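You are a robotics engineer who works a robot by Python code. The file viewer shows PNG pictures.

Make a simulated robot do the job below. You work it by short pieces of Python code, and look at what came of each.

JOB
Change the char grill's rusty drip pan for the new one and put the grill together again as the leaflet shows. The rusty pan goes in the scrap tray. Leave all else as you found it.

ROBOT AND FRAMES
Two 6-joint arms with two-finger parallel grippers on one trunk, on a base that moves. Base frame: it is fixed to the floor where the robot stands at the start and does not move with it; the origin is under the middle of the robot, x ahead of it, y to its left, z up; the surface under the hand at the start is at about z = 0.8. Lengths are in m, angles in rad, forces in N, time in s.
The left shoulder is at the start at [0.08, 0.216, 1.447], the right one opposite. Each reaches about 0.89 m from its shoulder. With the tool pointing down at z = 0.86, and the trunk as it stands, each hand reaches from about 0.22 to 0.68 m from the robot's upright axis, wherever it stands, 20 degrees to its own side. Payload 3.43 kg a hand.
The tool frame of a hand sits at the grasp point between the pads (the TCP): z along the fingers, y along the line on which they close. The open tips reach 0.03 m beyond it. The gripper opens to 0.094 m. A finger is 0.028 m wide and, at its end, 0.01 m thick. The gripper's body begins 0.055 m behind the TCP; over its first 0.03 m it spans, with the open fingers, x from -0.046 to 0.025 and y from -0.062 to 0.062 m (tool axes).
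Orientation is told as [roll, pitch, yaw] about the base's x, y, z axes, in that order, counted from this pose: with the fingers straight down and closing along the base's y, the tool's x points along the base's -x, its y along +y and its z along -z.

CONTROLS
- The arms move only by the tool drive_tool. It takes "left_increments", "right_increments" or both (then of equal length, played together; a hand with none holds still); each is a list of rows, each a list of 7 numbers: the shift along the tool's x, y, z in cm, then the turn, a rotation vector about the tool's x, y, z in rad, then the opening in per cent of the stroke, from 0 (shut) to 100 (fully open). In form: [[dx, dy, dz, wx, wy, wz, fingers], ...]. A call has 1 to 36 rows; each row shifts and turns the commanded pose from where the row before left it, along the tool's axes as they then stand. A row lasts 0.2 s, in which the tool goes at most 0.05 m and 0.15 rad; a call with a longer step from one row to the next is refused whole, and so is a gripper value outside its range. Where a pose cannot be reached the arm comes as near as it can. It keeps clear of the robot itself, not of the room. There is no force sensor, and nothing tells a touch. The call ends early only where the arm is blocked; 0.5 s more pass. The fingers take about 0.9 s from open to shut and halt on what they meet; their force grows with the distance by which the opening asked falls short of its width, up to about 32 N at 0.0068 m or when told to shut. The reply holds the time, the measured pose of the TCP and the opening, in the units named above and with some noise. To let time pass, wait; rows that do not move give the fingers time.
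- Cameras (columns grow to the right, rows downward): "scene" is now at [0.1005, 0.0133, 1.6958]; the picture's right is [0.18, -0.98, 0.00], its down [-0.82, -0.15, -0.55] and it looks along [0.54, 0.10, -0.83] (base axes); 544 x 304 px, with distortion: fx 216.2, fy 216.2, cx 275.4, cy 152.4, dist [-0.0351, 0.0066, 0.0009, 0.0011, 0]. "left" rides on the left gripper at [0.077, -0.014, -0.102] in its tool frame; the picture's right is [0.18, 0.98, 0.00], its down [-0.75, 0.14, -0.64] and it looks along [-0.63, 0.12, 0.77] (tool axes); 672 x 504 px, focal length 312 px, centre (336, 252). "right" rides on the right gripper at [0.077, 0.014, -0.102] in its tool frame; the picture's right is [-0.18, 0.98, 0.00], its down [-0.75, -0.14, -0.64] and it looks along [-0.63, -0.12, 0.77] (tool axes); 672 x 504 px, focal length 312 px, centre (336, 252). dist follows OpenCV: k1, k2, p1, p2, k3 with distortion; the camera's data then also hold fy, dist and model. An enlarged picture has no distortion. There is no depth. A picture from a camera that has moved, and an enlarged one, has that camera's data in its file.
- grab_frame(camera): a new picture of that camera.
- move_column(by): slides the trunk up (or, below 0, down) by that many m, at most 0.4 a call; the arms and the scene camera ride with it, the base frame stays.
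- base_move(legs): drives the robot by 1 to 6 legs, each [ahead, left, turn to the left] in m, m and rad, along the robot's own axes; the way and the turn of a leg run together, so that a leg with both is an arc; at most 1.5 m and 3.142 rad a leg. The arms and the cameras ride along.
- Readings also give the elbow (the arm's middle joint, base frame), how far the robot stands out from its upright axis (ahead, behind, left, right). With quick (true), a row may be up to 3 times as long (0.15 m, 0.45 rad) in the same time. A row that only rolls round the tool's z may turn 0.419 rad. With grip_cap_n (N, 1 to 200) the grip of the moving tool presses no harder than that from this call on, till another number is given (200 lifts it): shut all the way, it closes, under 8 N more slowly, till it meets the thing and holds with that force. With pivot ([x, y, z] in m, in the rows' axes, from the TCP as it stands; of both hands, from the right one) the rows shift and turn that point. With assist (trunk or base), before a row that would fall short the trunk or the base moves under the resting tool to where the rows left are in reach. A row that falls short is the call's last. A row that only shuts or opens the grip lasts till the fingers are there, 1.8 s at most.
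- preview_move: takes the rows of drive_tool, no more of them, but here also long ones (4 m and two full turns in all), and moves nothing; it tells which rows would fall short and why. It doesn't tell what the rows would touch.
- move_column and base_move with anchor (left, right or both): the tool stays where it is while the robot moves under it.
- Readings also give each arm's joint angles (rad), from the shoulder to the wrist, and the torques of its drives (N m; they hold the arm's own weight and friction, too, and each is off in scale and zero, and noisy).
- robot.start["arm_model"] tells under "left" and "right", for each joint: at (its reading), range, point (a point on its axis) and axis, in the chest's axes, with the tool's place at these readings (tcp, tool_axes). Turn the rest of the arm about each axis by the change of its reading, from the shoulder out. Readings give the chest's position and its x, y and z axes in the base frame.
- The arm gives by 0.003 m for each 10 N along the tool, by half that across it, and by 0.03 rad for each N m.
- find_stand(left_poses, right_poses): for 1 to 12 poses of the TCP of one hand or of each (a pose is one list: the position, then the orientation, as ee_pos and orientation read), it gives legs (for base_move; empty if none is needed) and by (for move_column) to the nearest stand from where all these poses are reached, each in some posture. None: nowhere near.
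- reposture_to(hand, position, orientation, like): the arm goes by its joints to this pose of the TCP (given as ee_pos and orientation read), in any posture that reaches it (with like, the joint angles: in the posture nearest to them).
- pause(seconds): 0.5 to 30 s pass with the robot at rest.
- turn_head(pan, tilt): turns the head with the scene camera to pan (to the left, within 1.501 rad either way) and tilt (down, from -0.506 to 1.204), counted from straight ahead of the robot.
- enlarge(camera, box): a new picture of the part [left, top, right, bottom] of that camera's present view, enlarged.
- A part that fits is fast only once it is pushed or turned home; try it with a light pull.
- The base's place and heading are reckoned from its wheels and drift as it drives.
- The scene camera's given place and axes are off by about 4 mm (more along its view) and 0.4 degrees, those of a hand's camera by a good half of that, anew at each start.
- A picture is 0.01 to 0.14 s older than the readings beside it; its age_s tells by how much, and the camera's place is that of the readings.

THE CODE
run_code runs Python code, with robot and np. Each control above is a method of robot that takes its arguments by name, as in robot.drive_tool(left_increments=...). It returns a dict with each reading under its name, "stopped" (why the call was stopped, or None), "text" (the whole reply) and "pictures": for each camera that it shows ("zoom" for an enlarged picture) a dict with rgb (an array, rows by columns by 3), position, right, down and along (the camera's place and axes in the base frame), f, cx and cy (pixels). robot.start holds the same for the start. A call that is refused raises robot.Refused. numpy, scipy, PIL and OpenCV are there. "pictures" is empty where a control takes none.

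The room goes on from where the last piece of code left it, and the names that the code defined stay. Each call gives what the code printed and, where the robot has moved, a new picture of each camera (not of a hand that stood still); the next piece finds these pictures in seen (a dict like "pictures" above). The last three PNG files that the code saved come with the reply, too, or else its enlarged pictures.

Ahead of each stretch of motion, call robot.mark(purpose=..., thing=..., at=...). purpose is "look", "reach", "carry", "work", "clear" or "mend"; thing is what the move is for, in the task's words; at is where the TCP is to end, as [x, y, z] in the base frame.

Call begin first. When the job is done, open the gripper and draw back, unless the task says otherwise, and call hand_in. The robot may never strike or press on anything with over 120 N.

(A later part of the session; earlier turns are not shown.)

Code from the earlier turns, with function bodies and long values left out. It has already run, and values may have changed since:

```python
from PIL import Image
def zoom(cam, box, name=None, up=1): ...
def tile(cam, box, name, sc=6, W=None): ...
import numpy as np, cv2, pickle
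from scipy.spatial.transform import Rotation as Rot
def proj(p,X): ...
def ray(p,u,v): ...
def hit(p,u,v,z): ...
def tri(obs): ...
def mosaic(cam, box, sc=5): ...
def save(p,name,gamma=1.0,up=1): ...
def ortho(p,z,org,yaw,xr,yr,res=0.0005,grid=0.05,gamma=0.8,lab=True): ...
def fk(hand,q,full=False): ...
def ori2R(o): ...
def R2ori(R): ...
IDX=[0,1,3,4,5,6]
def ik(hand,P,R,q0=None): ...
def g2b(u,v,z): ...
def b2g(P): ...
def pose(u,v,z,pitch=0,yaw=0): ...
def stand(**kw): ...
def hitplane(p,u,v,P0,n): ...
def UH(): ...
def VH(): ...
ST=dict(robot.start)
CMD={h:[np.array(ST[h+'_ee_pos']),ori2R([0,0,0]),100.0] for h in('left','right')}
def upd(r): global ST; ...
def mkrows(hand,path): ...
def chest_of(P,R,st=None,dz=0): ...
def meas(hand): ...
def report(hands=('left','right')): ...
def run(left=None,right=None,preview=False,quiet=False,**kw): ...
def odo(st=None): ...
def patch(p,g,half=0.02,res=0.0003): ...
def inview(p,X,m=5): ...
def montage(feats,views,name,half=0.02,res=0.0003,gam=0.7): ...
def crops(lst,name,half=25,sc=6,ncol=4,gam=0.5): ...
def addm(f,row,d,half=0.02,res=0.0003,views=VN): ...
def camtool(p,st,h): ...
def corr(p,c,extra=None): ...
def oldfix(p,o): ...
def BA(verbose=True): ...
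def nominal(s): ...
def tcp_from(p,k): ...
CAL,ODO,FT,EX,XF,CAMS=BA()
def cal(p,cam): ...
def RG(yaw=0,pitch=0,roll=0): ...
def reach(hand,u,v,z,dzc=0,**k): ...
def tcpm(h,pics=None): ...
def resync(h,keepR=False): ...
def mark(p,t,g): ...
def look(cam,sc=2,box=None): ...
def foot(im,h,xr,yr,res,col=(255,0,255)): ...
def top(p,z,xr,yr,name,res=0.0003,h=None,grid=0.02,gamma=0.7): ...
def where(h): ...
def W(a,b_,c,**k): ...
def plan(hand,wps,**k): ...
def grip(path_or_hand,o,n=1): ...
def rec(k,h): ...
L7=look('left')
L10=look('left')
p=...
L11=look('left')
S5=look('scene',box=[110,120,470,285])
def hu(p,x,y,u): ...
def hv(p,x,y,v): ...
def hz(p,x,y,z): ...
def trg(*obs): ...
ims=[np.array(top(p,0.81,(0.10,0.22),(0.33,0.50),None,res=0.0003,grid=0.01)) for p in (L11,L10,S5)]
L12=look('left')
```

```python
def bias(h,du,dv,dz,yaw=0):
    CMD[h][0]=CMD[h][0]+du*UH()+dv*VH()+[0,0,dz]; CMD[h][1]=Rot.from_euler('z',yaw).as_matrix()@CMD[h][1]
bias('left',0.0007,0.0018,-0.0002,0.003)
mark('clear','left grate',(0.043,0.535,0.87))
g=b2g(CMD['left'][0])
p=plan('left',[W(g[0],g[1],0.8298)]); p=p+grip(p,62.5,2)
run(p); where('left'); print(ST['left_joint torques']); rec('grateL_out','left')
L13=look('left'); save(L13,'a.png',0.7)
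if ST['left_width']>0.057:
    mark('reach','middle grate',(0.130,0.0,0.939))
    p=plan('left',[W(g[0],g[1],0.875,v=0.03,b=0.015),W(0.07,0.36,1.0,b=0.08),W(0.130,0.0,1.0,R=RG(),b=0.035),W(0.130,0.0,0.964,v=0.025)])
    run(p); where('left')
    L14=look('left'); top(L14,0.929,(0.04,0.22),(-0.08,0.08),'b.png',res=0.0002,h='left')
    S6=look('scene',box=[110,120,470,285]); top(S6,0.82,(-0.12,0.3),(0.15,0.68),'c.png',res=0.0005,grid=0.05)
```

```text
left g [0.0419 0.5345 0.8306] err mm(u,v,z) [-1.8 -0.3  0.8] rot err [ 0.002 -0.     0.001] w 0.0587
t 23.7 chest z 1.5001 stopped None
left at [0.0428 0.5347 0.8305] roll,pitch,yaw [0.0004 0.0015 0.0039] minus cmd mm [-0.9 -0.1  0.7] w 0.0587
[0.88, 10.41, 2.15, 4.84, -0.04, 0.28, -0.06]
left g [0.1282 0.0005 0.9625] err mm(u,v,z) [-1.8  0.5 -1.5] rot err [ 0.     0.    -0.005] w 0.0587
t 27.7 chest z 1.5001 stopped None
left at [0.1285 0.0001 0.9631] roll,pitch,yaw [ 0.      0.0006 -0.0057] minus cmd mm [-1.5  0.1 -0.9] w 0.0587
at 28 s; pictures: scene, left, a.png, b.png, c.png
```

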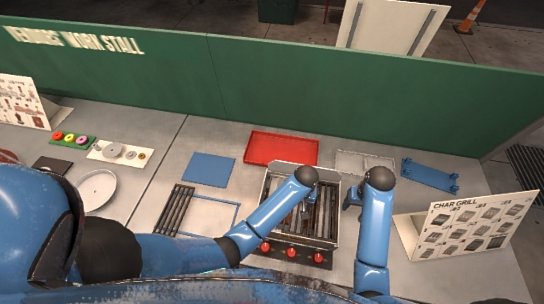

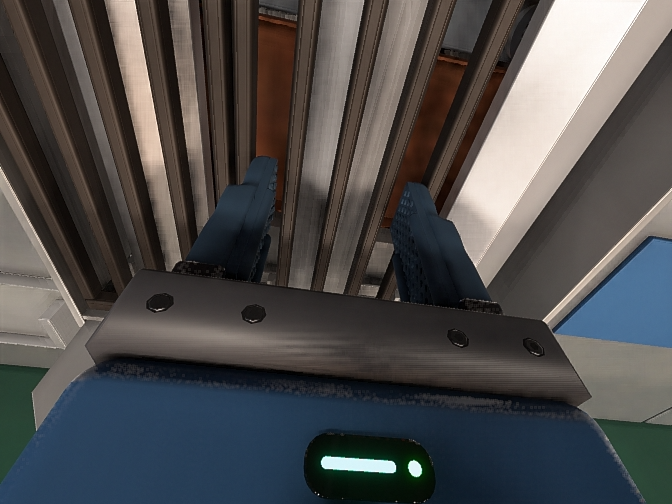

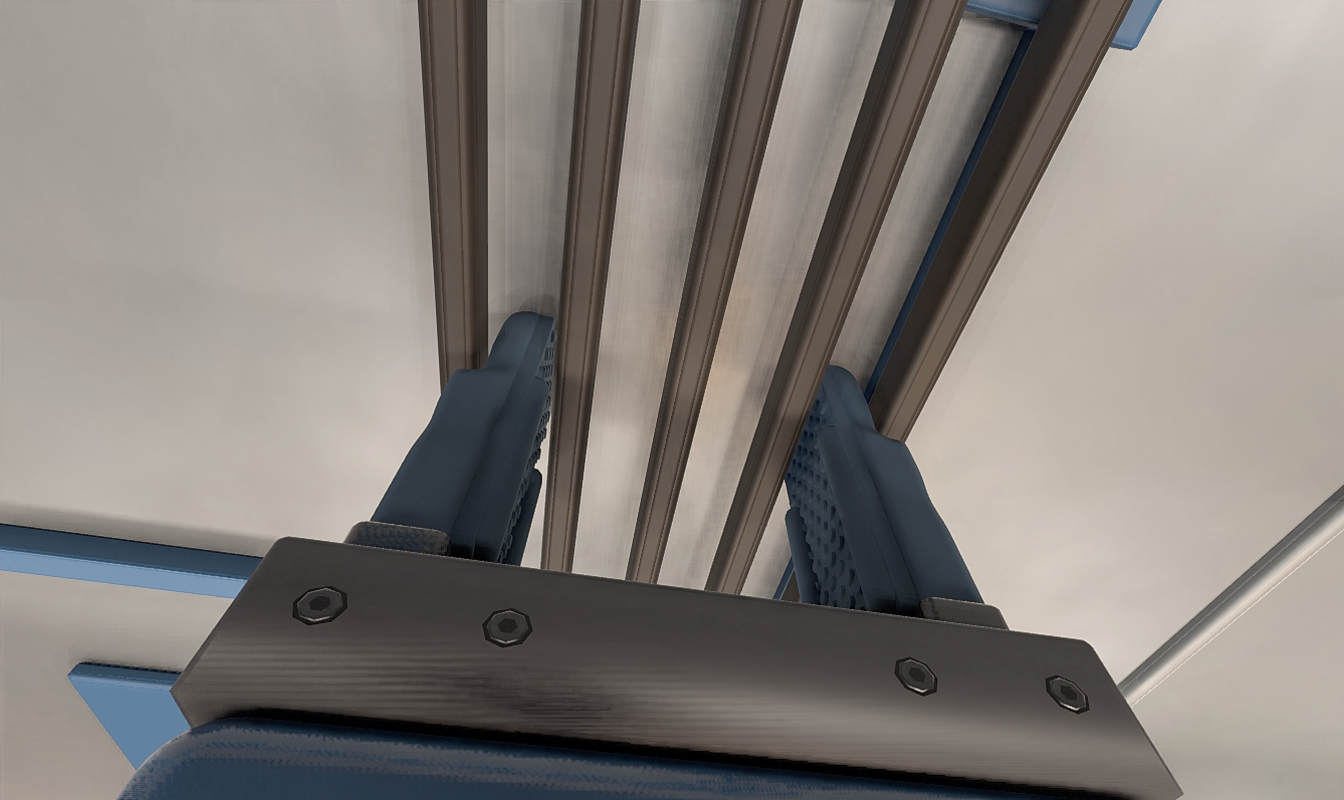

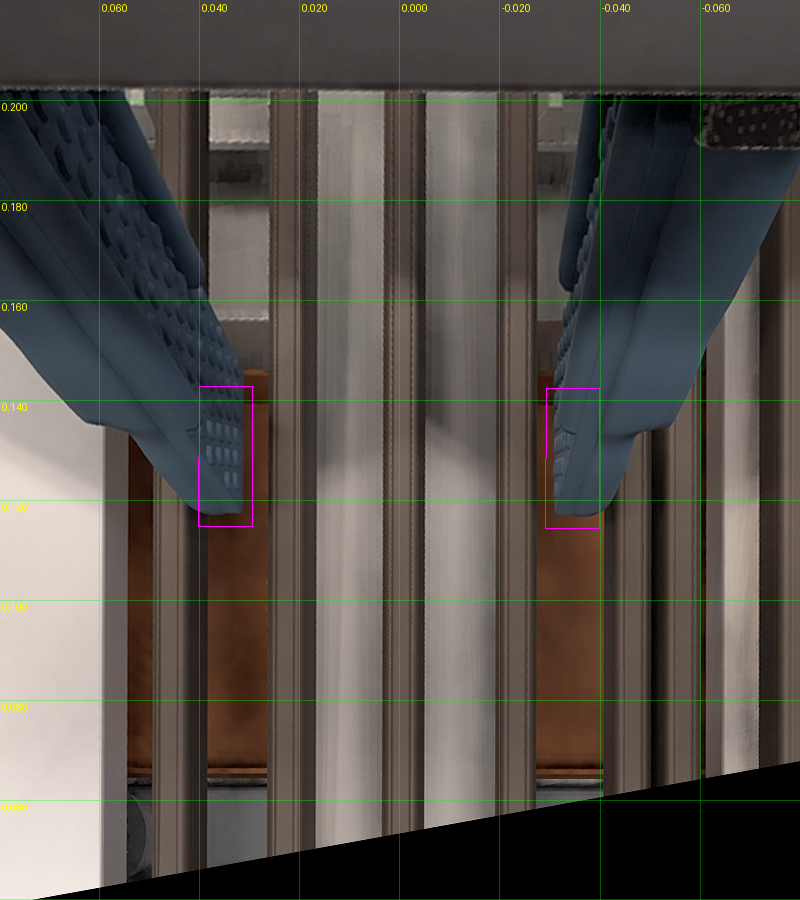

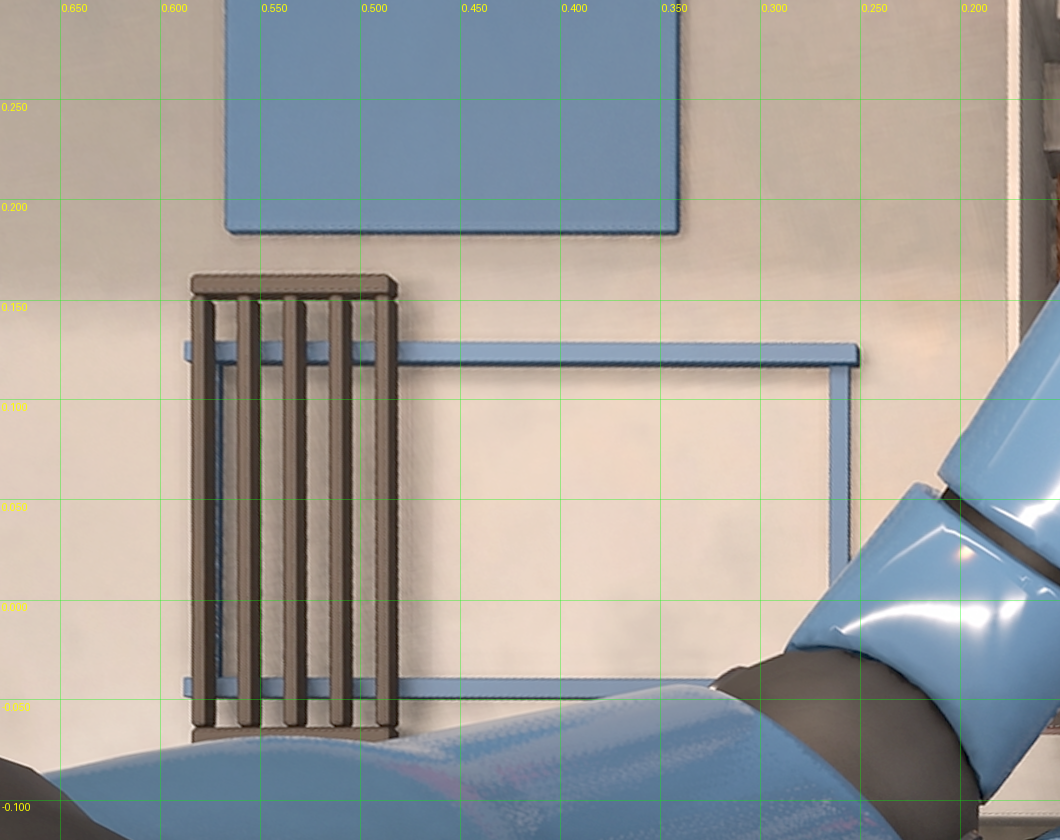

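```python
def G(h): return b2g(CMD[h][0])
p=plan('left',[W(0.1312,-0.0005,0.9395,R=RG(0.002),v=0.012)])
run(p+grip(p,0,2)); g=where('left'); print(ST['left_joint torques']); rec('grateM_in','left')
save(look('left'),'a.png',0.7)
if 0.052<ST['left_width']<0.056 and abs(g[2]-0.9395)<0.002:
    mark('carry','middle grate',(0.043,0.425,0.831))
    p=plan('left',[W(0.1305,0,0.958,v=0.007,b=0),W(0.1305,0,0.988,v=0.02,b=0.02),W(0.10,0.26,0.985,v=0.04,b=0.06),W(0.043,0.425,0.90,R=RG(),v=0.04,b=0.05),W(0.043,0.425,0.845,v=0.025,b=0),W(0.043,0.425,0.8305,v=0.007)],acc=0.008,vend=0.003)
    run(p); where('left'); print(ST['left_joint torques'])
    save(look('left'),'b.png',0.7)
```

```text
left g [ 0.1296 -0.0008  0.9379] err mm(u,v,z) [-1.6 -0.3 -1.6] rot err [ 0.002 -0.     0.002] w 0.0534
t 29.9 chest z 1.5 stopped None
left at [ 0.1297 -0.0017  0.9385] roll,pitch,yaw [-0.0001  0.0011  0.0037] minus cmd mm [-1.5 -1.2 -1. ] w 0.0534
[0.97, 13.11, 2.17, 6.99, -0.2, 0.24, -0.12]
left g [0.0418 0.4247 0.8287] err mm(u,v,z) [-1.2 -0.3 -1.8] rot err [ 0.002 -0.003  0.002] w 0.0
t 35.2 chest z 1.5001 stopped None
left at [0.0418 0.425  0.8295] roll,pitch,yaw [-0.0029  0.0024  0.0019] minus cmd mm [-1.2 -0.  -1. ] w 0.0
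[0.66, 6.43, 2.28, 4.34, -0.11, 0.34, -0.07]
at 35 s; pictures: scene, left, a.png, b.png
```

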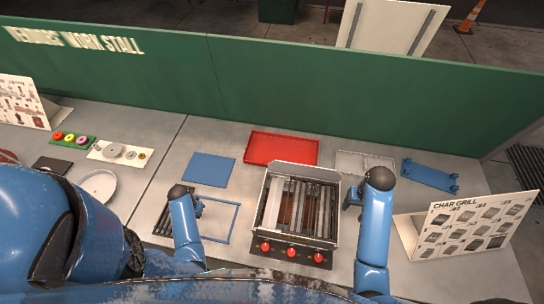

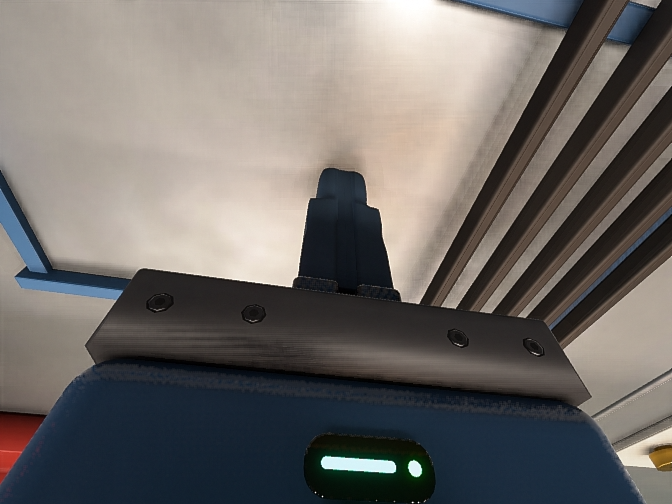

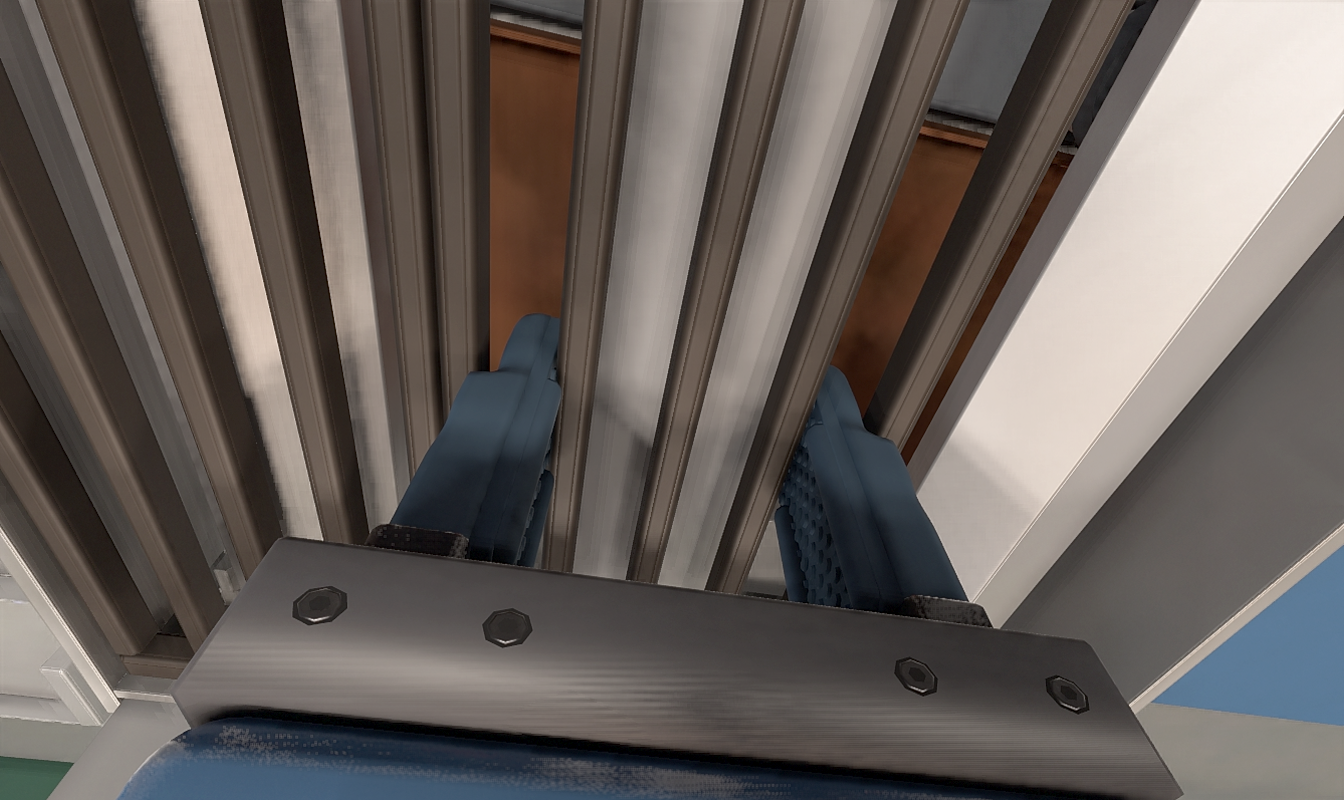

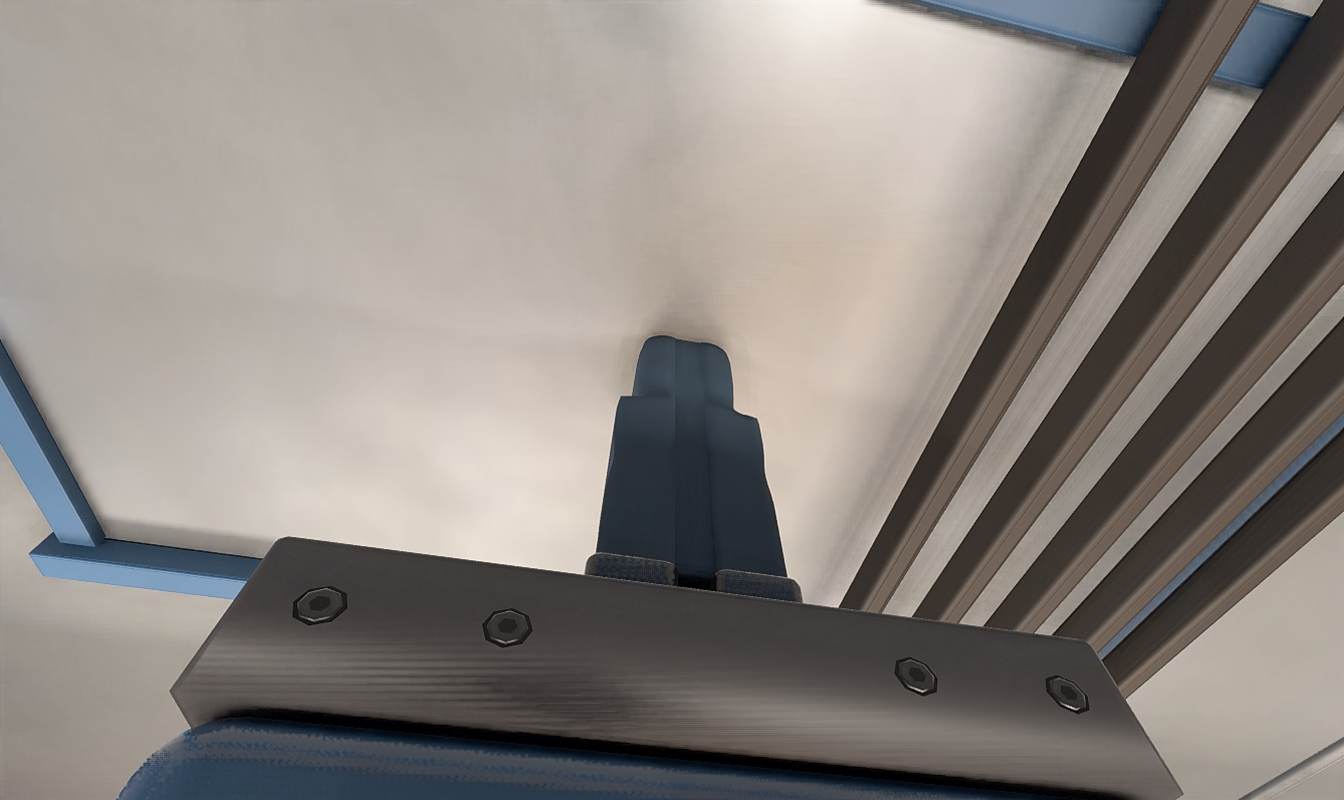

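```python
S7=look('scene',box=[110,120,470,285])
top(S6,0.929,(-0.02,0.28),(-0.17,0.17),'a.png',res=0.0003)
top(S7,0.929,(-0.02,0.28),(-0.17,0.17),'b.png',res=0.0003)
top(S5,0.929,(-0.02,0.28),(-0.17,0.17),'c.png',res=0.0003)
```

```text
at 35 s; pictures: a.png, b.png, c.png
```

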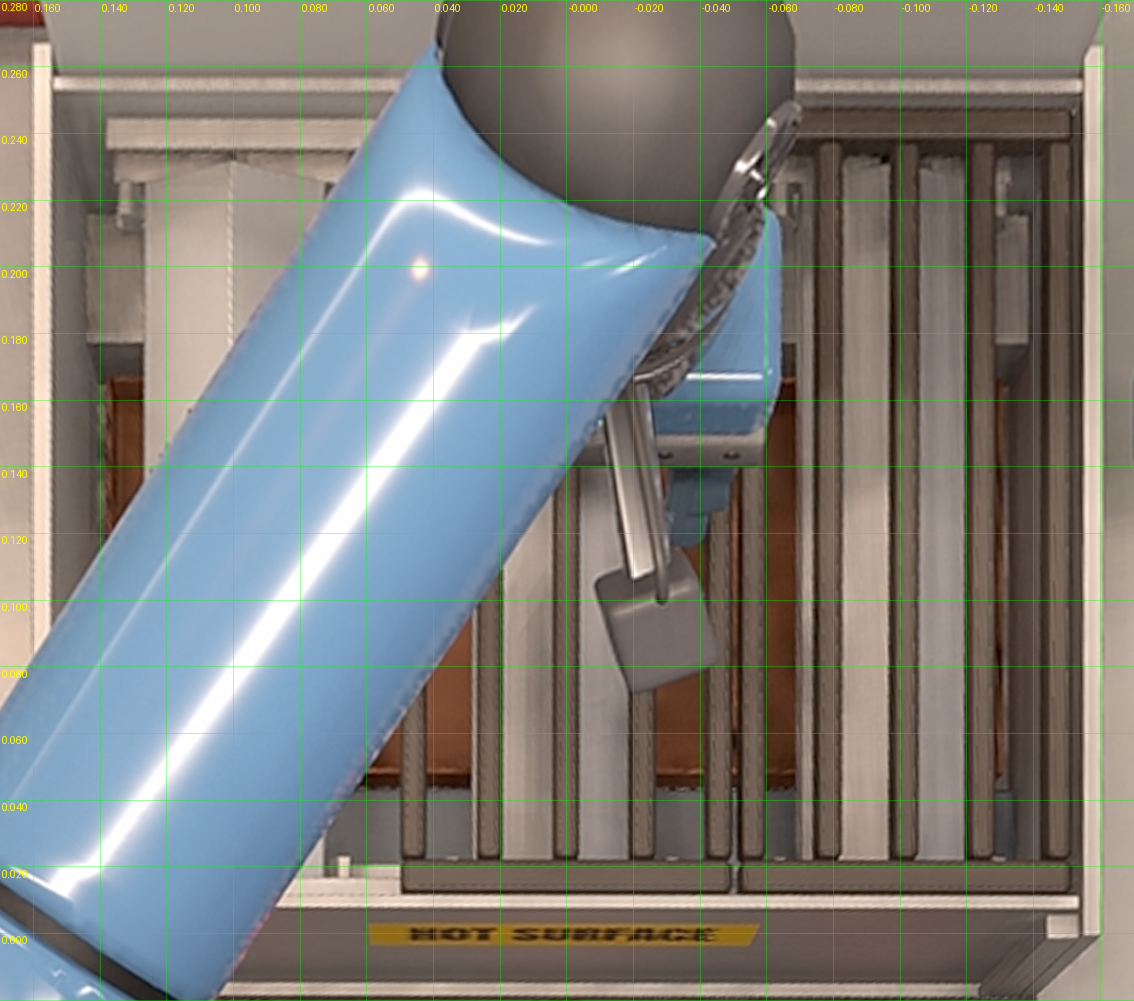

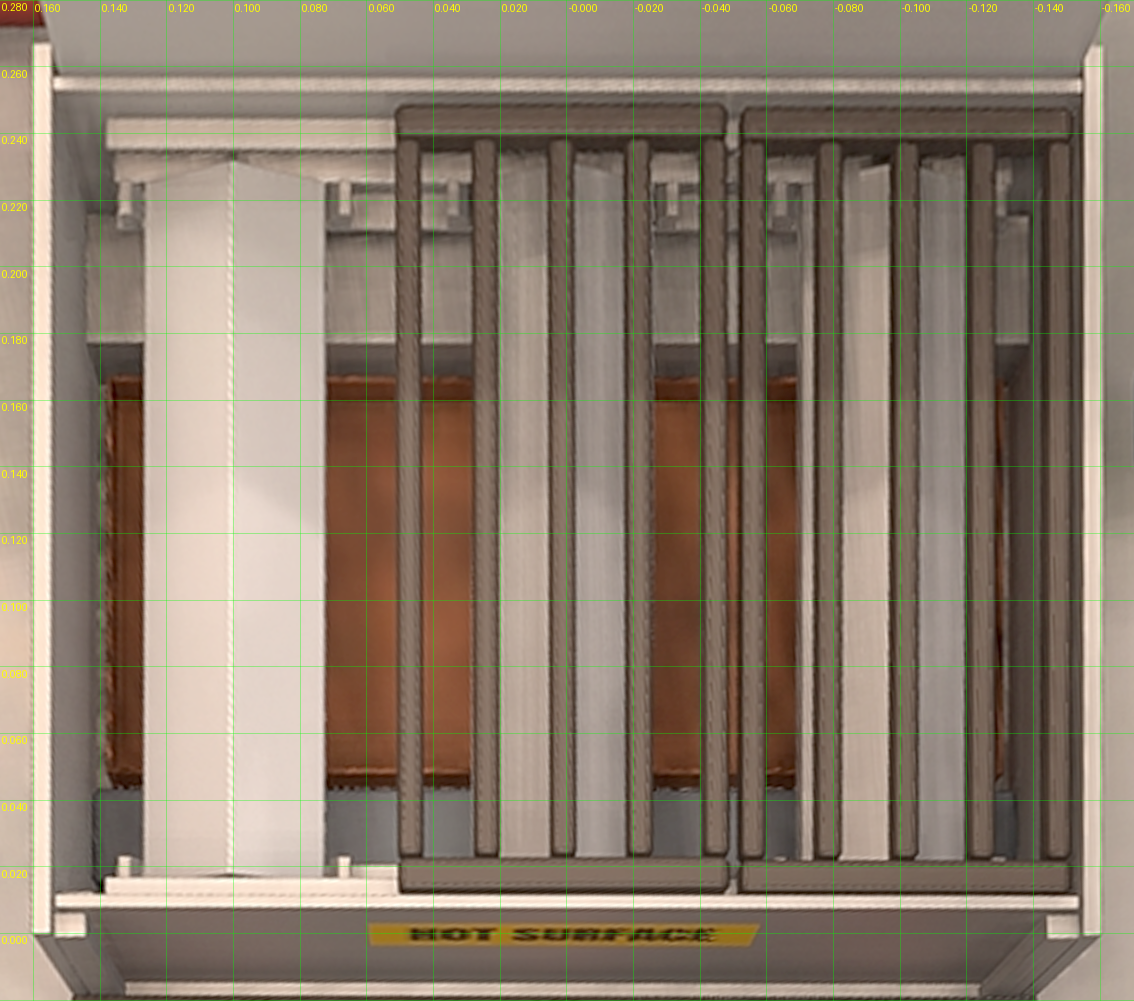

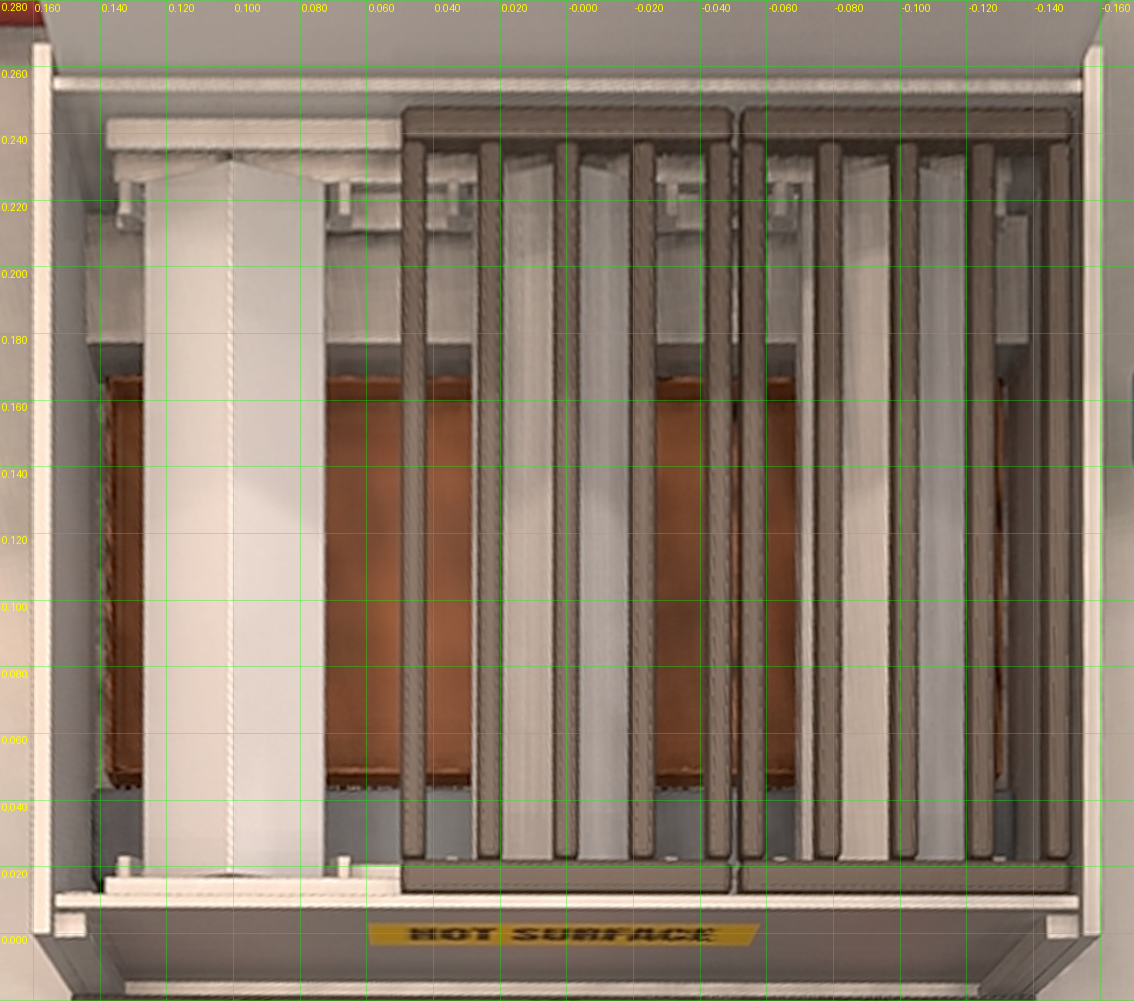

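```python
mark('mend','middle grate',(0.1305,0.001,0.939))
p=plan('left',[W(0.043,0.425,0.875,v=0.03,b=0.02,o=62.5),W(0.07,0.30,1.0,b=0.06),W(0.1315,0.001,1.0,R=RG(0.003),b=0.035),W(0.1315,0.001,0.964,v=0.025)])
run(p); g=where('left')
L15=look('left'); top(L15,0.929,(0.04,0.22),(-0.08,0.08),'b.png',res=0.0002,h='left')
```

```text
left g [0.1315 0.0003 0.9626] err mm(u,v,z) [ 0.  -0.7 -1.4] rot err [ 0.005 -0.001 -0.001] w 0.0589
t 38.7 chest z 1.5001 stopped None
left at [0.132  0.0006 0.9631] roll,pitch,yaw [-0.0011  0.0053  0.0023] minus cmd mm [ 0.5 -0.4 -0.9] w 0.0589
at 39 s; pictures: scene, left, b.png
```

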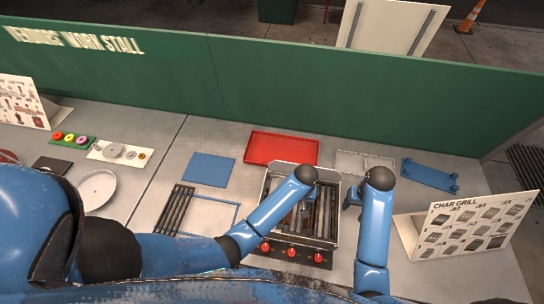

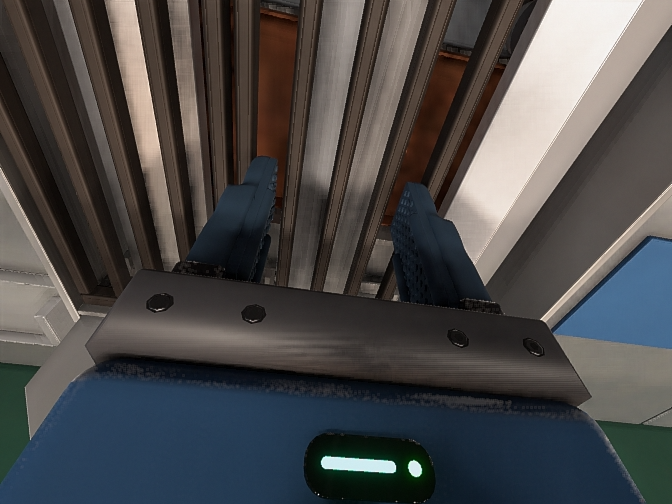

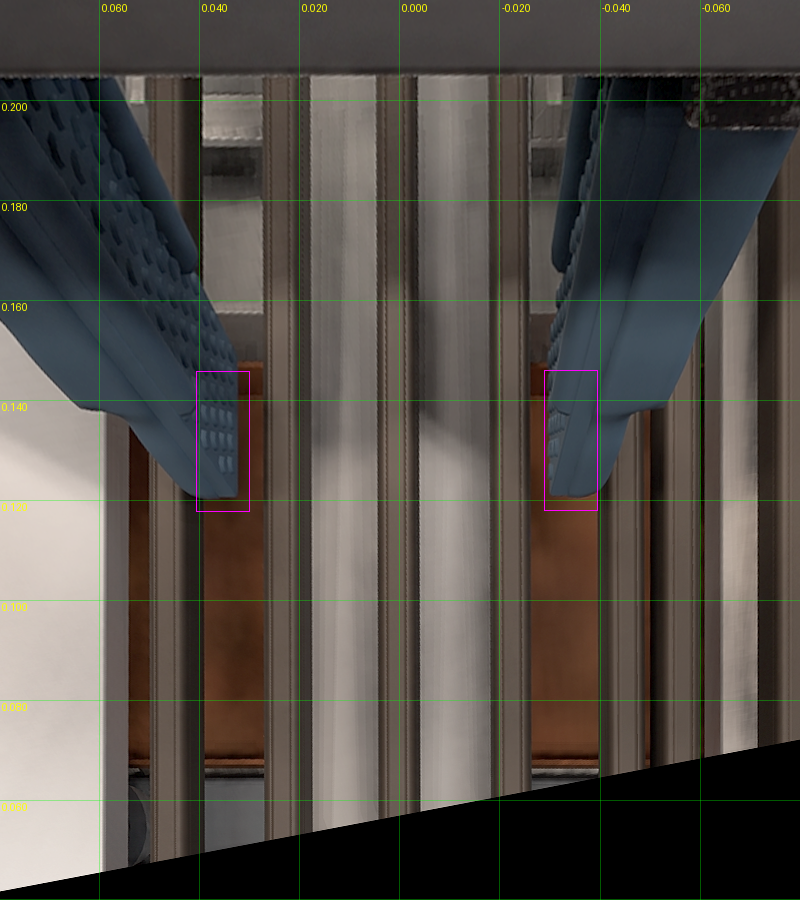

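```python
def jac(h):
    q=np.array(ST[h+'_joint angles']); P,R=fk(h,q); J=np.zeros((6,7))
    for i in IDX:
        d=q.copy(); d[i]+=1e-4; P2,R2=fk(h,d); J[:3,i]=(P2-P)/1e-4; J[3:,i]=Rot.from_matrix(R2@R.T).as_rotvec()/1e-4
    return J
def load(h,t0):
    """force that the arm puts on the thing (ahead, left, up) and moment, relative to torques t0"""
    J=jac(h)[:,IDX]; d=(np.array(ST[h+'_joint torques'])-t0)[IDX]
    w=np.linalg.solve(J.T,d); fz=J[2]@d/(J[2]@J[2])
    print('  load',np.round(w,2),'fz only',round(fz,1),'dtq',np.round(d,2)); return fz
def tq(h): return np.array(ST[h+'_joint torques'])
run(plan('left',[W(0.1312,0.0012,0.9398,v=0.012)])); where('left'); t0=tq('left')
run(grip('left',0,2)); where('left'); load('left',t0); rec('grateM_in','left'); L16=look('left')
run(plan('left',[W(0.1312,0.0012,0.9458,v=0.004)])); where('left'); load('left',t0)
L17=look('left'); save(L16,'a.png',0.7); save(L17,'b.png',0.7)
```

```text
left g [0.1307 0.0012 0.9389] err mm(u,v,z) [-0.5 -0.  -0.9] rot err [ 0.005 -0.001 -0.001] w 0.0589
t 39.7 chest z 1.5 stopped None
left at [0.131  0.001  0.9387] roll,pitch,yaw [-0.0017  0.0047  0.0023] minus cmd mm [-0.2 -0.2 -1.1] w 0.0589
left g [0.131  0.0014 0.9388] err mm(u,v,z) [-0.2  0.2 -1. ] rot err [ 0.005 -0.    -0.001] w 0.0538
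t 41.0 chest z 1.5 stopped None
left at [0.1313 0.0012 0.9387] roll,pitch,yaw [-0.0006  0.0048  0.0025] minus cmd mm [ 0.1  0.  -1.1] w 0.0538
  load [-0.07  0.14  2.5   0.   -0.08  0.02] fz only 2.5 dtq [ 0.05  1.02  0.83 -0.06  0.03  0.02]
left g [0.1312 0.0021 0.9414] err mm(u,v,z) [ 0.   0.9 -4.4] rot err [ 0.008  0.001 -0.   ] w 0.0538
t 41.7 chest z 1.5006 stopped None
left at [0.131  0.0018 0.9423] roll,pitch,yaw [0.0003 0.0071 0.0022] minus cmd mm [-0.2  0.6 -3.5] w 0.0538
  load [ 0.1  -0.58  8.88  0.13  0.09  0.05] fz only 9.0 dtq [-0.12  3.76  2.77  0.03 -0.07  0.05]
at 42 s; pictures: scene, left, a.png, b.png
```

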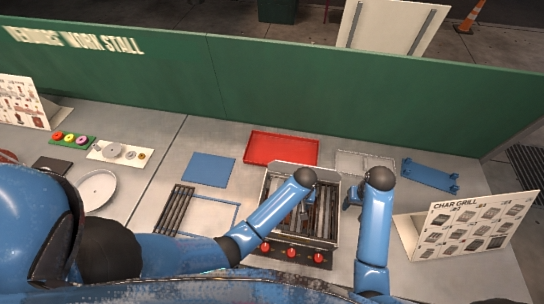

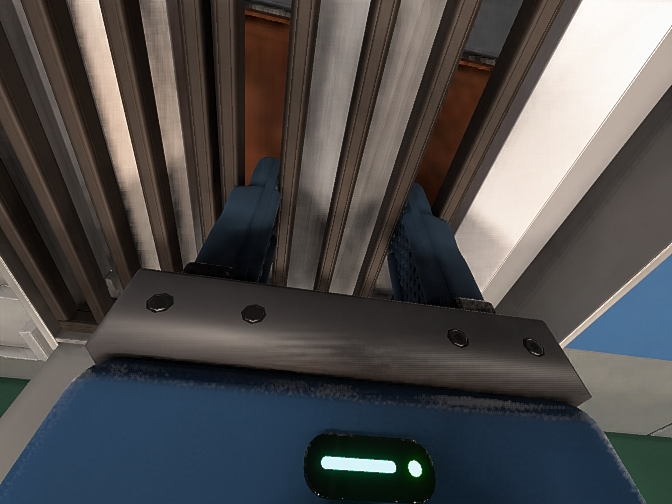

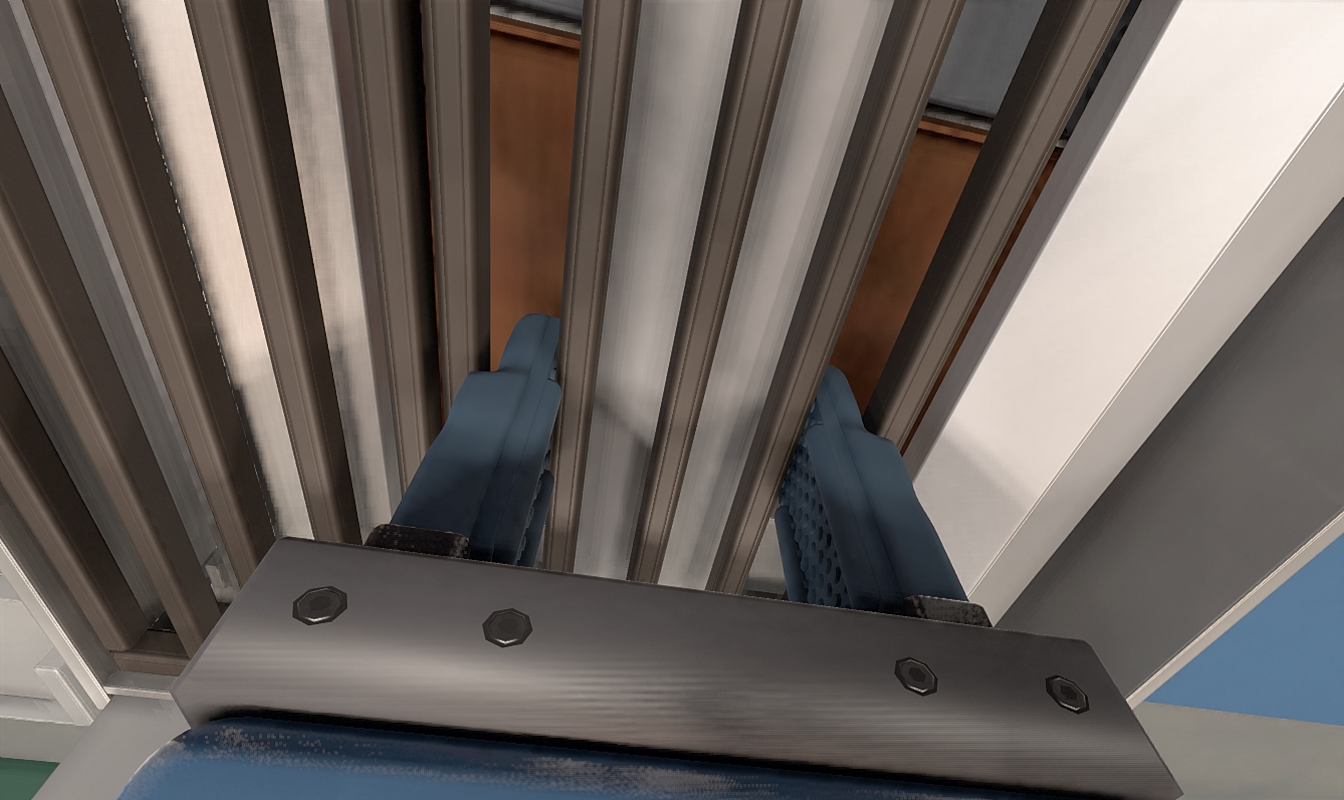

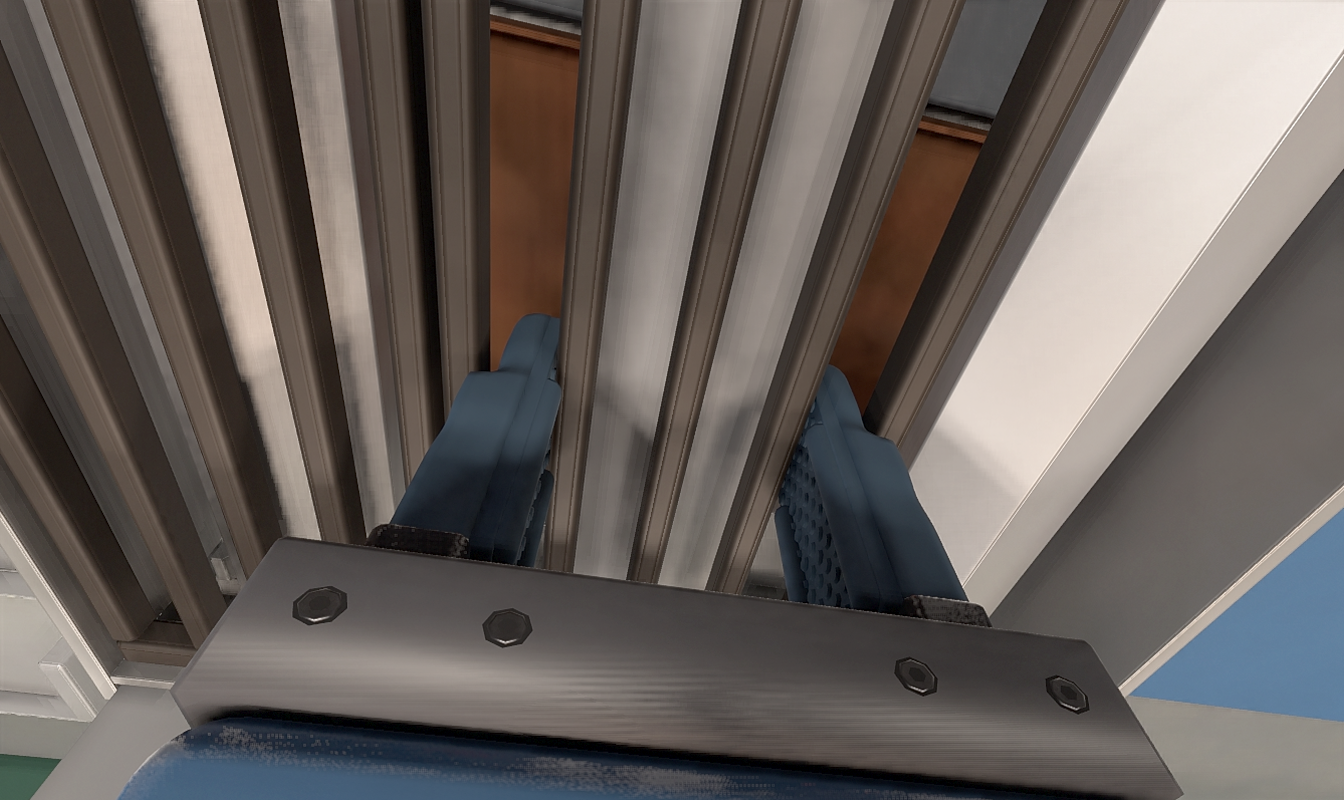

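```python
mark('carry','middle grate',(0.043,0.425,0.831))
run(plan('left',[W(0.1308,0.0012,0.960,v=0.006,b=0),W(0.1305,0.0012,0.975,v=0.012)],acc=0.006)); where('left'); f=load('left',t0)
L18=look('left'); save(L18,'a.png',0.7)
if ST['left_width']>0.052 and f>5:
    p=plan('left',[W(0.129,0.03,0.988,v=0.02,b=0.02),W(0.10,0.26,0.985,v=0.04,b=0.06),W(0.043,0.425,0.90,R=RG(),v=0.04,b=0.05),W(0.043,0.425,0.845,v=0.025,b=0),W(0.043,0.425,0.8305,v=0.007)],acc=0.008,vend=0.003)
    run(p); where('left'); print(tq('left'))
    save(look('left'),'b.png',0.7)
```

```text
left g [0.1296 0.0005 0.9746] err mm(u,v,z) [-0.9 -0.7 -0.4] rot err [ 0.008  0.001 -0.   ] w 0.0538
t 43.6 chest z 1.5006 stopped None
left at [0.1301 0.001  0.9747] roll,pitch,yaw [0.0007 0.0073 0.0022] minus cmd mm [-0.4 -0.2 -0.3] w 0.0538
  load [-2.4  -0.04  9.08 -0.05 -0.47  0.08] fz only 8.2 dtq [-0.51  3.15  2.96  0.05  0.01  0.08]
left g [0.0416 0.4252 0.8308] err mm(u,v,z) [-1.4  0.2  0.3] rot err [ 0.008 -0.001  0.003] w 0.0538
t 47.8 chest z 1.4999 stopped None
left at [0.0416 0.4249 0.8306] roll,pitch,yaw [-0.0011  0.0071  0.0026] minus cmd mm [-1.4 -0.1  0.1] w 0.0538
[ 0.73  8.44  2.17  7.27 -0.03  0.02  0.05]
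at 48 s; pictures: scene, left, a.png, b.png
```

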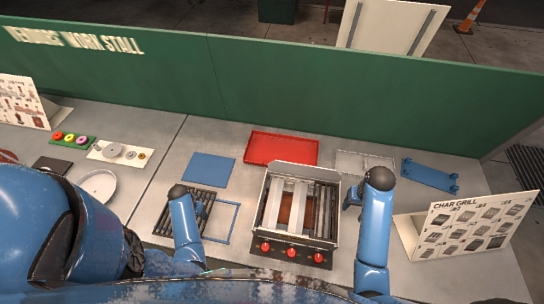

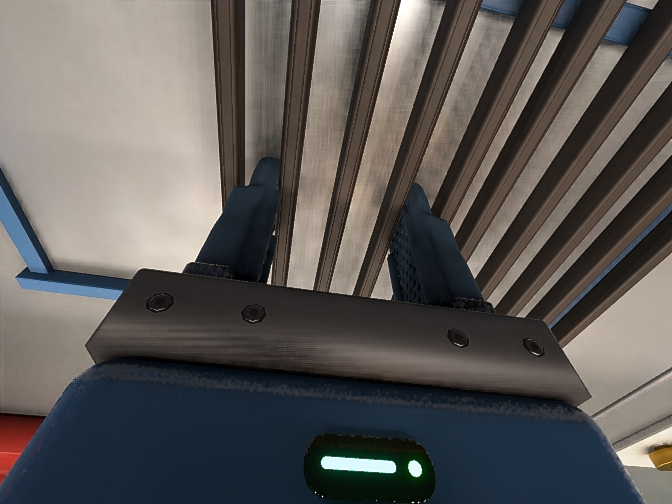

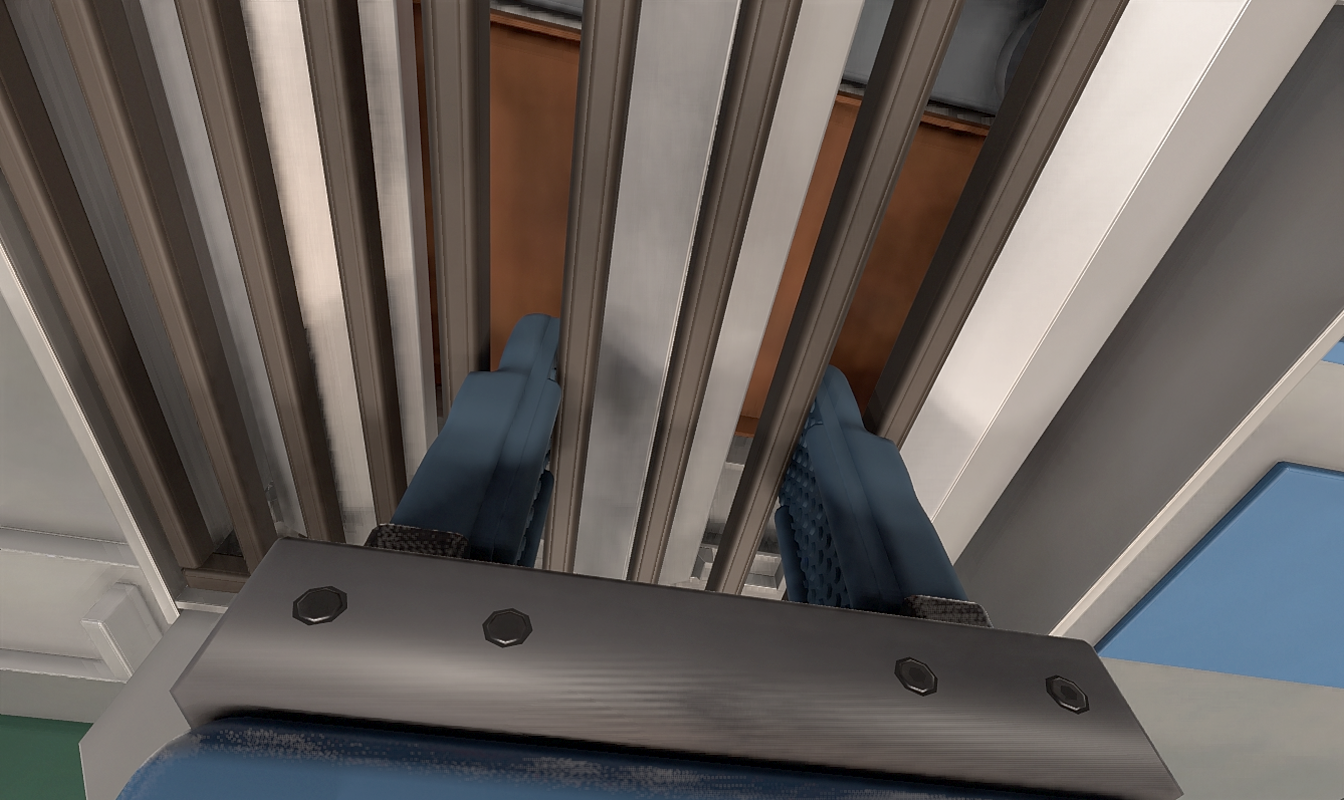

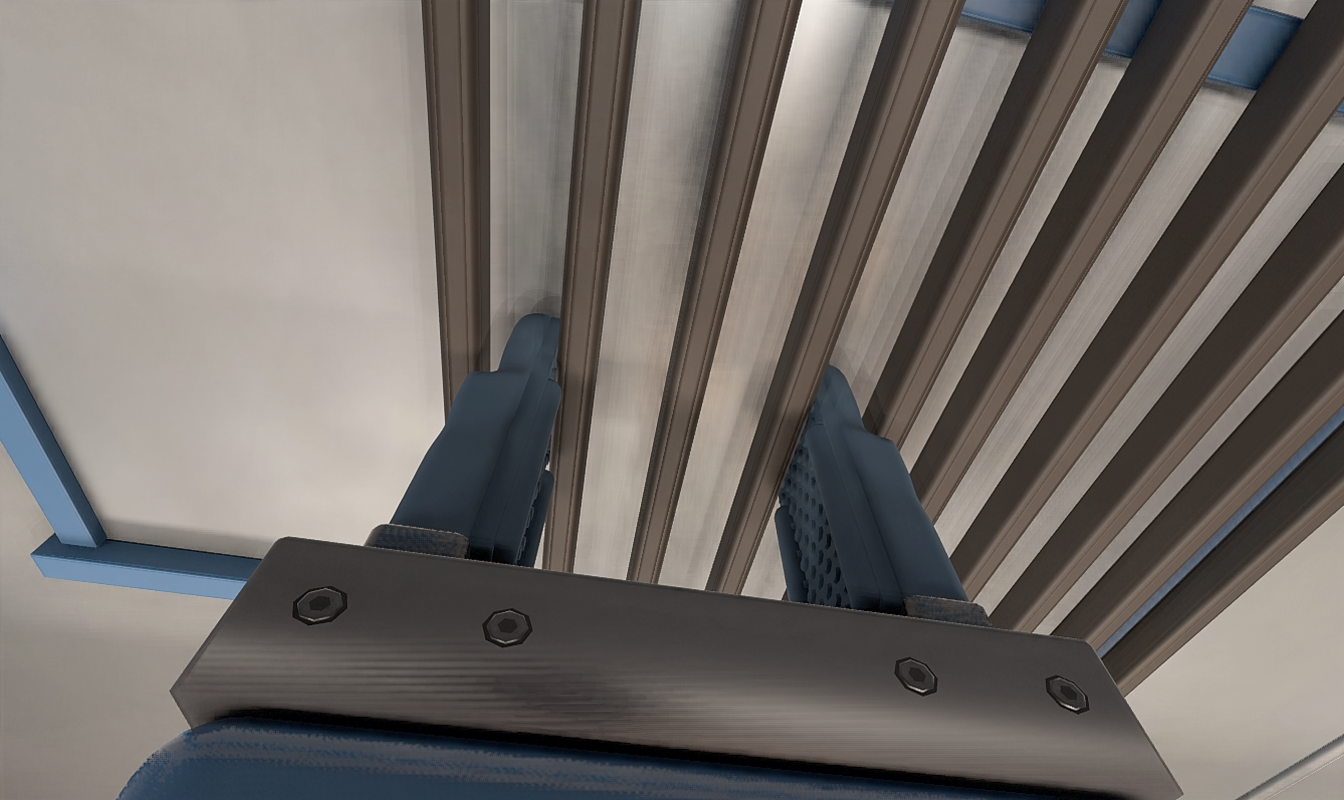

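```python
mark('clear','middle grate',(0.043,0.425,0.87))
g=G('left'); p=plan('left',[W(g[0],g[1],0.8292)]); p=p+grip(p,62.5,2)
run(p); where('left'); print(tq('left')); rec('grateM_out','left')
if ST['left_width']>0.057:
    mark('reach','right grate',(0.130,-0.102,0.939))
    p=plan('left',[W(g[0],g[1],0.875,v=0.03,b=0.015),W(0.07,0.30,1.0,b=0.06),W(0.1305,-0.102,1.0,R=RG(0.001,-0.003),b=0.035),W(0.1305,-0.102,0.964,v=0.025)])
    run(p,preview=True); run(p); where('left')
    L19=look('left'); top(L19,0.929,(0.04,0.22),(-0.182,-0.022),'b.png',res=0.0002,h='left')
    S8=look('scene',box=[110,120,470,285]); top(S8,0.82,(-0.12,0.3),(0.15,0.68),'c.png',res=0.0005,grid=0.05)
```

```text
left g [0.0427 0.4261 0.8297] err mm(u,v,z) [-0.3  1.1  0.5] rot err [ 0.003 -0.001  0.   ] w 0.0586
t 48.6 chest z 1.4999 stopped None
left at [0.0428 0.4255 0.8305] roll,pitch,yaw [-0.0004  0.0021  0.0012] minus cmd mm [-0.2  0.5  1.3] w 0.0586
[ 1.02  6.46  2.14  4.77 -0.06  0.31 -0.06]
18 rows: every row is in reach
left g [ 0.1281 -0.1021  0.9617] err mm(u,v,z) [-2.4 -0.1 -2.3] rot err [ 0.005 -0.005 -0.001] w 0.0586
t 52.7 chest z 1.4999 stopped None
left at [ 0.1288 -0.1019  0.9624] roll,pitch,yaw [-0.0044  0.0019  0.0001] minus cmd mm [-1.7  0.1 -1.6] w 0.0586
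at 53 s; pictures: scene, left, b.png, c.png
```

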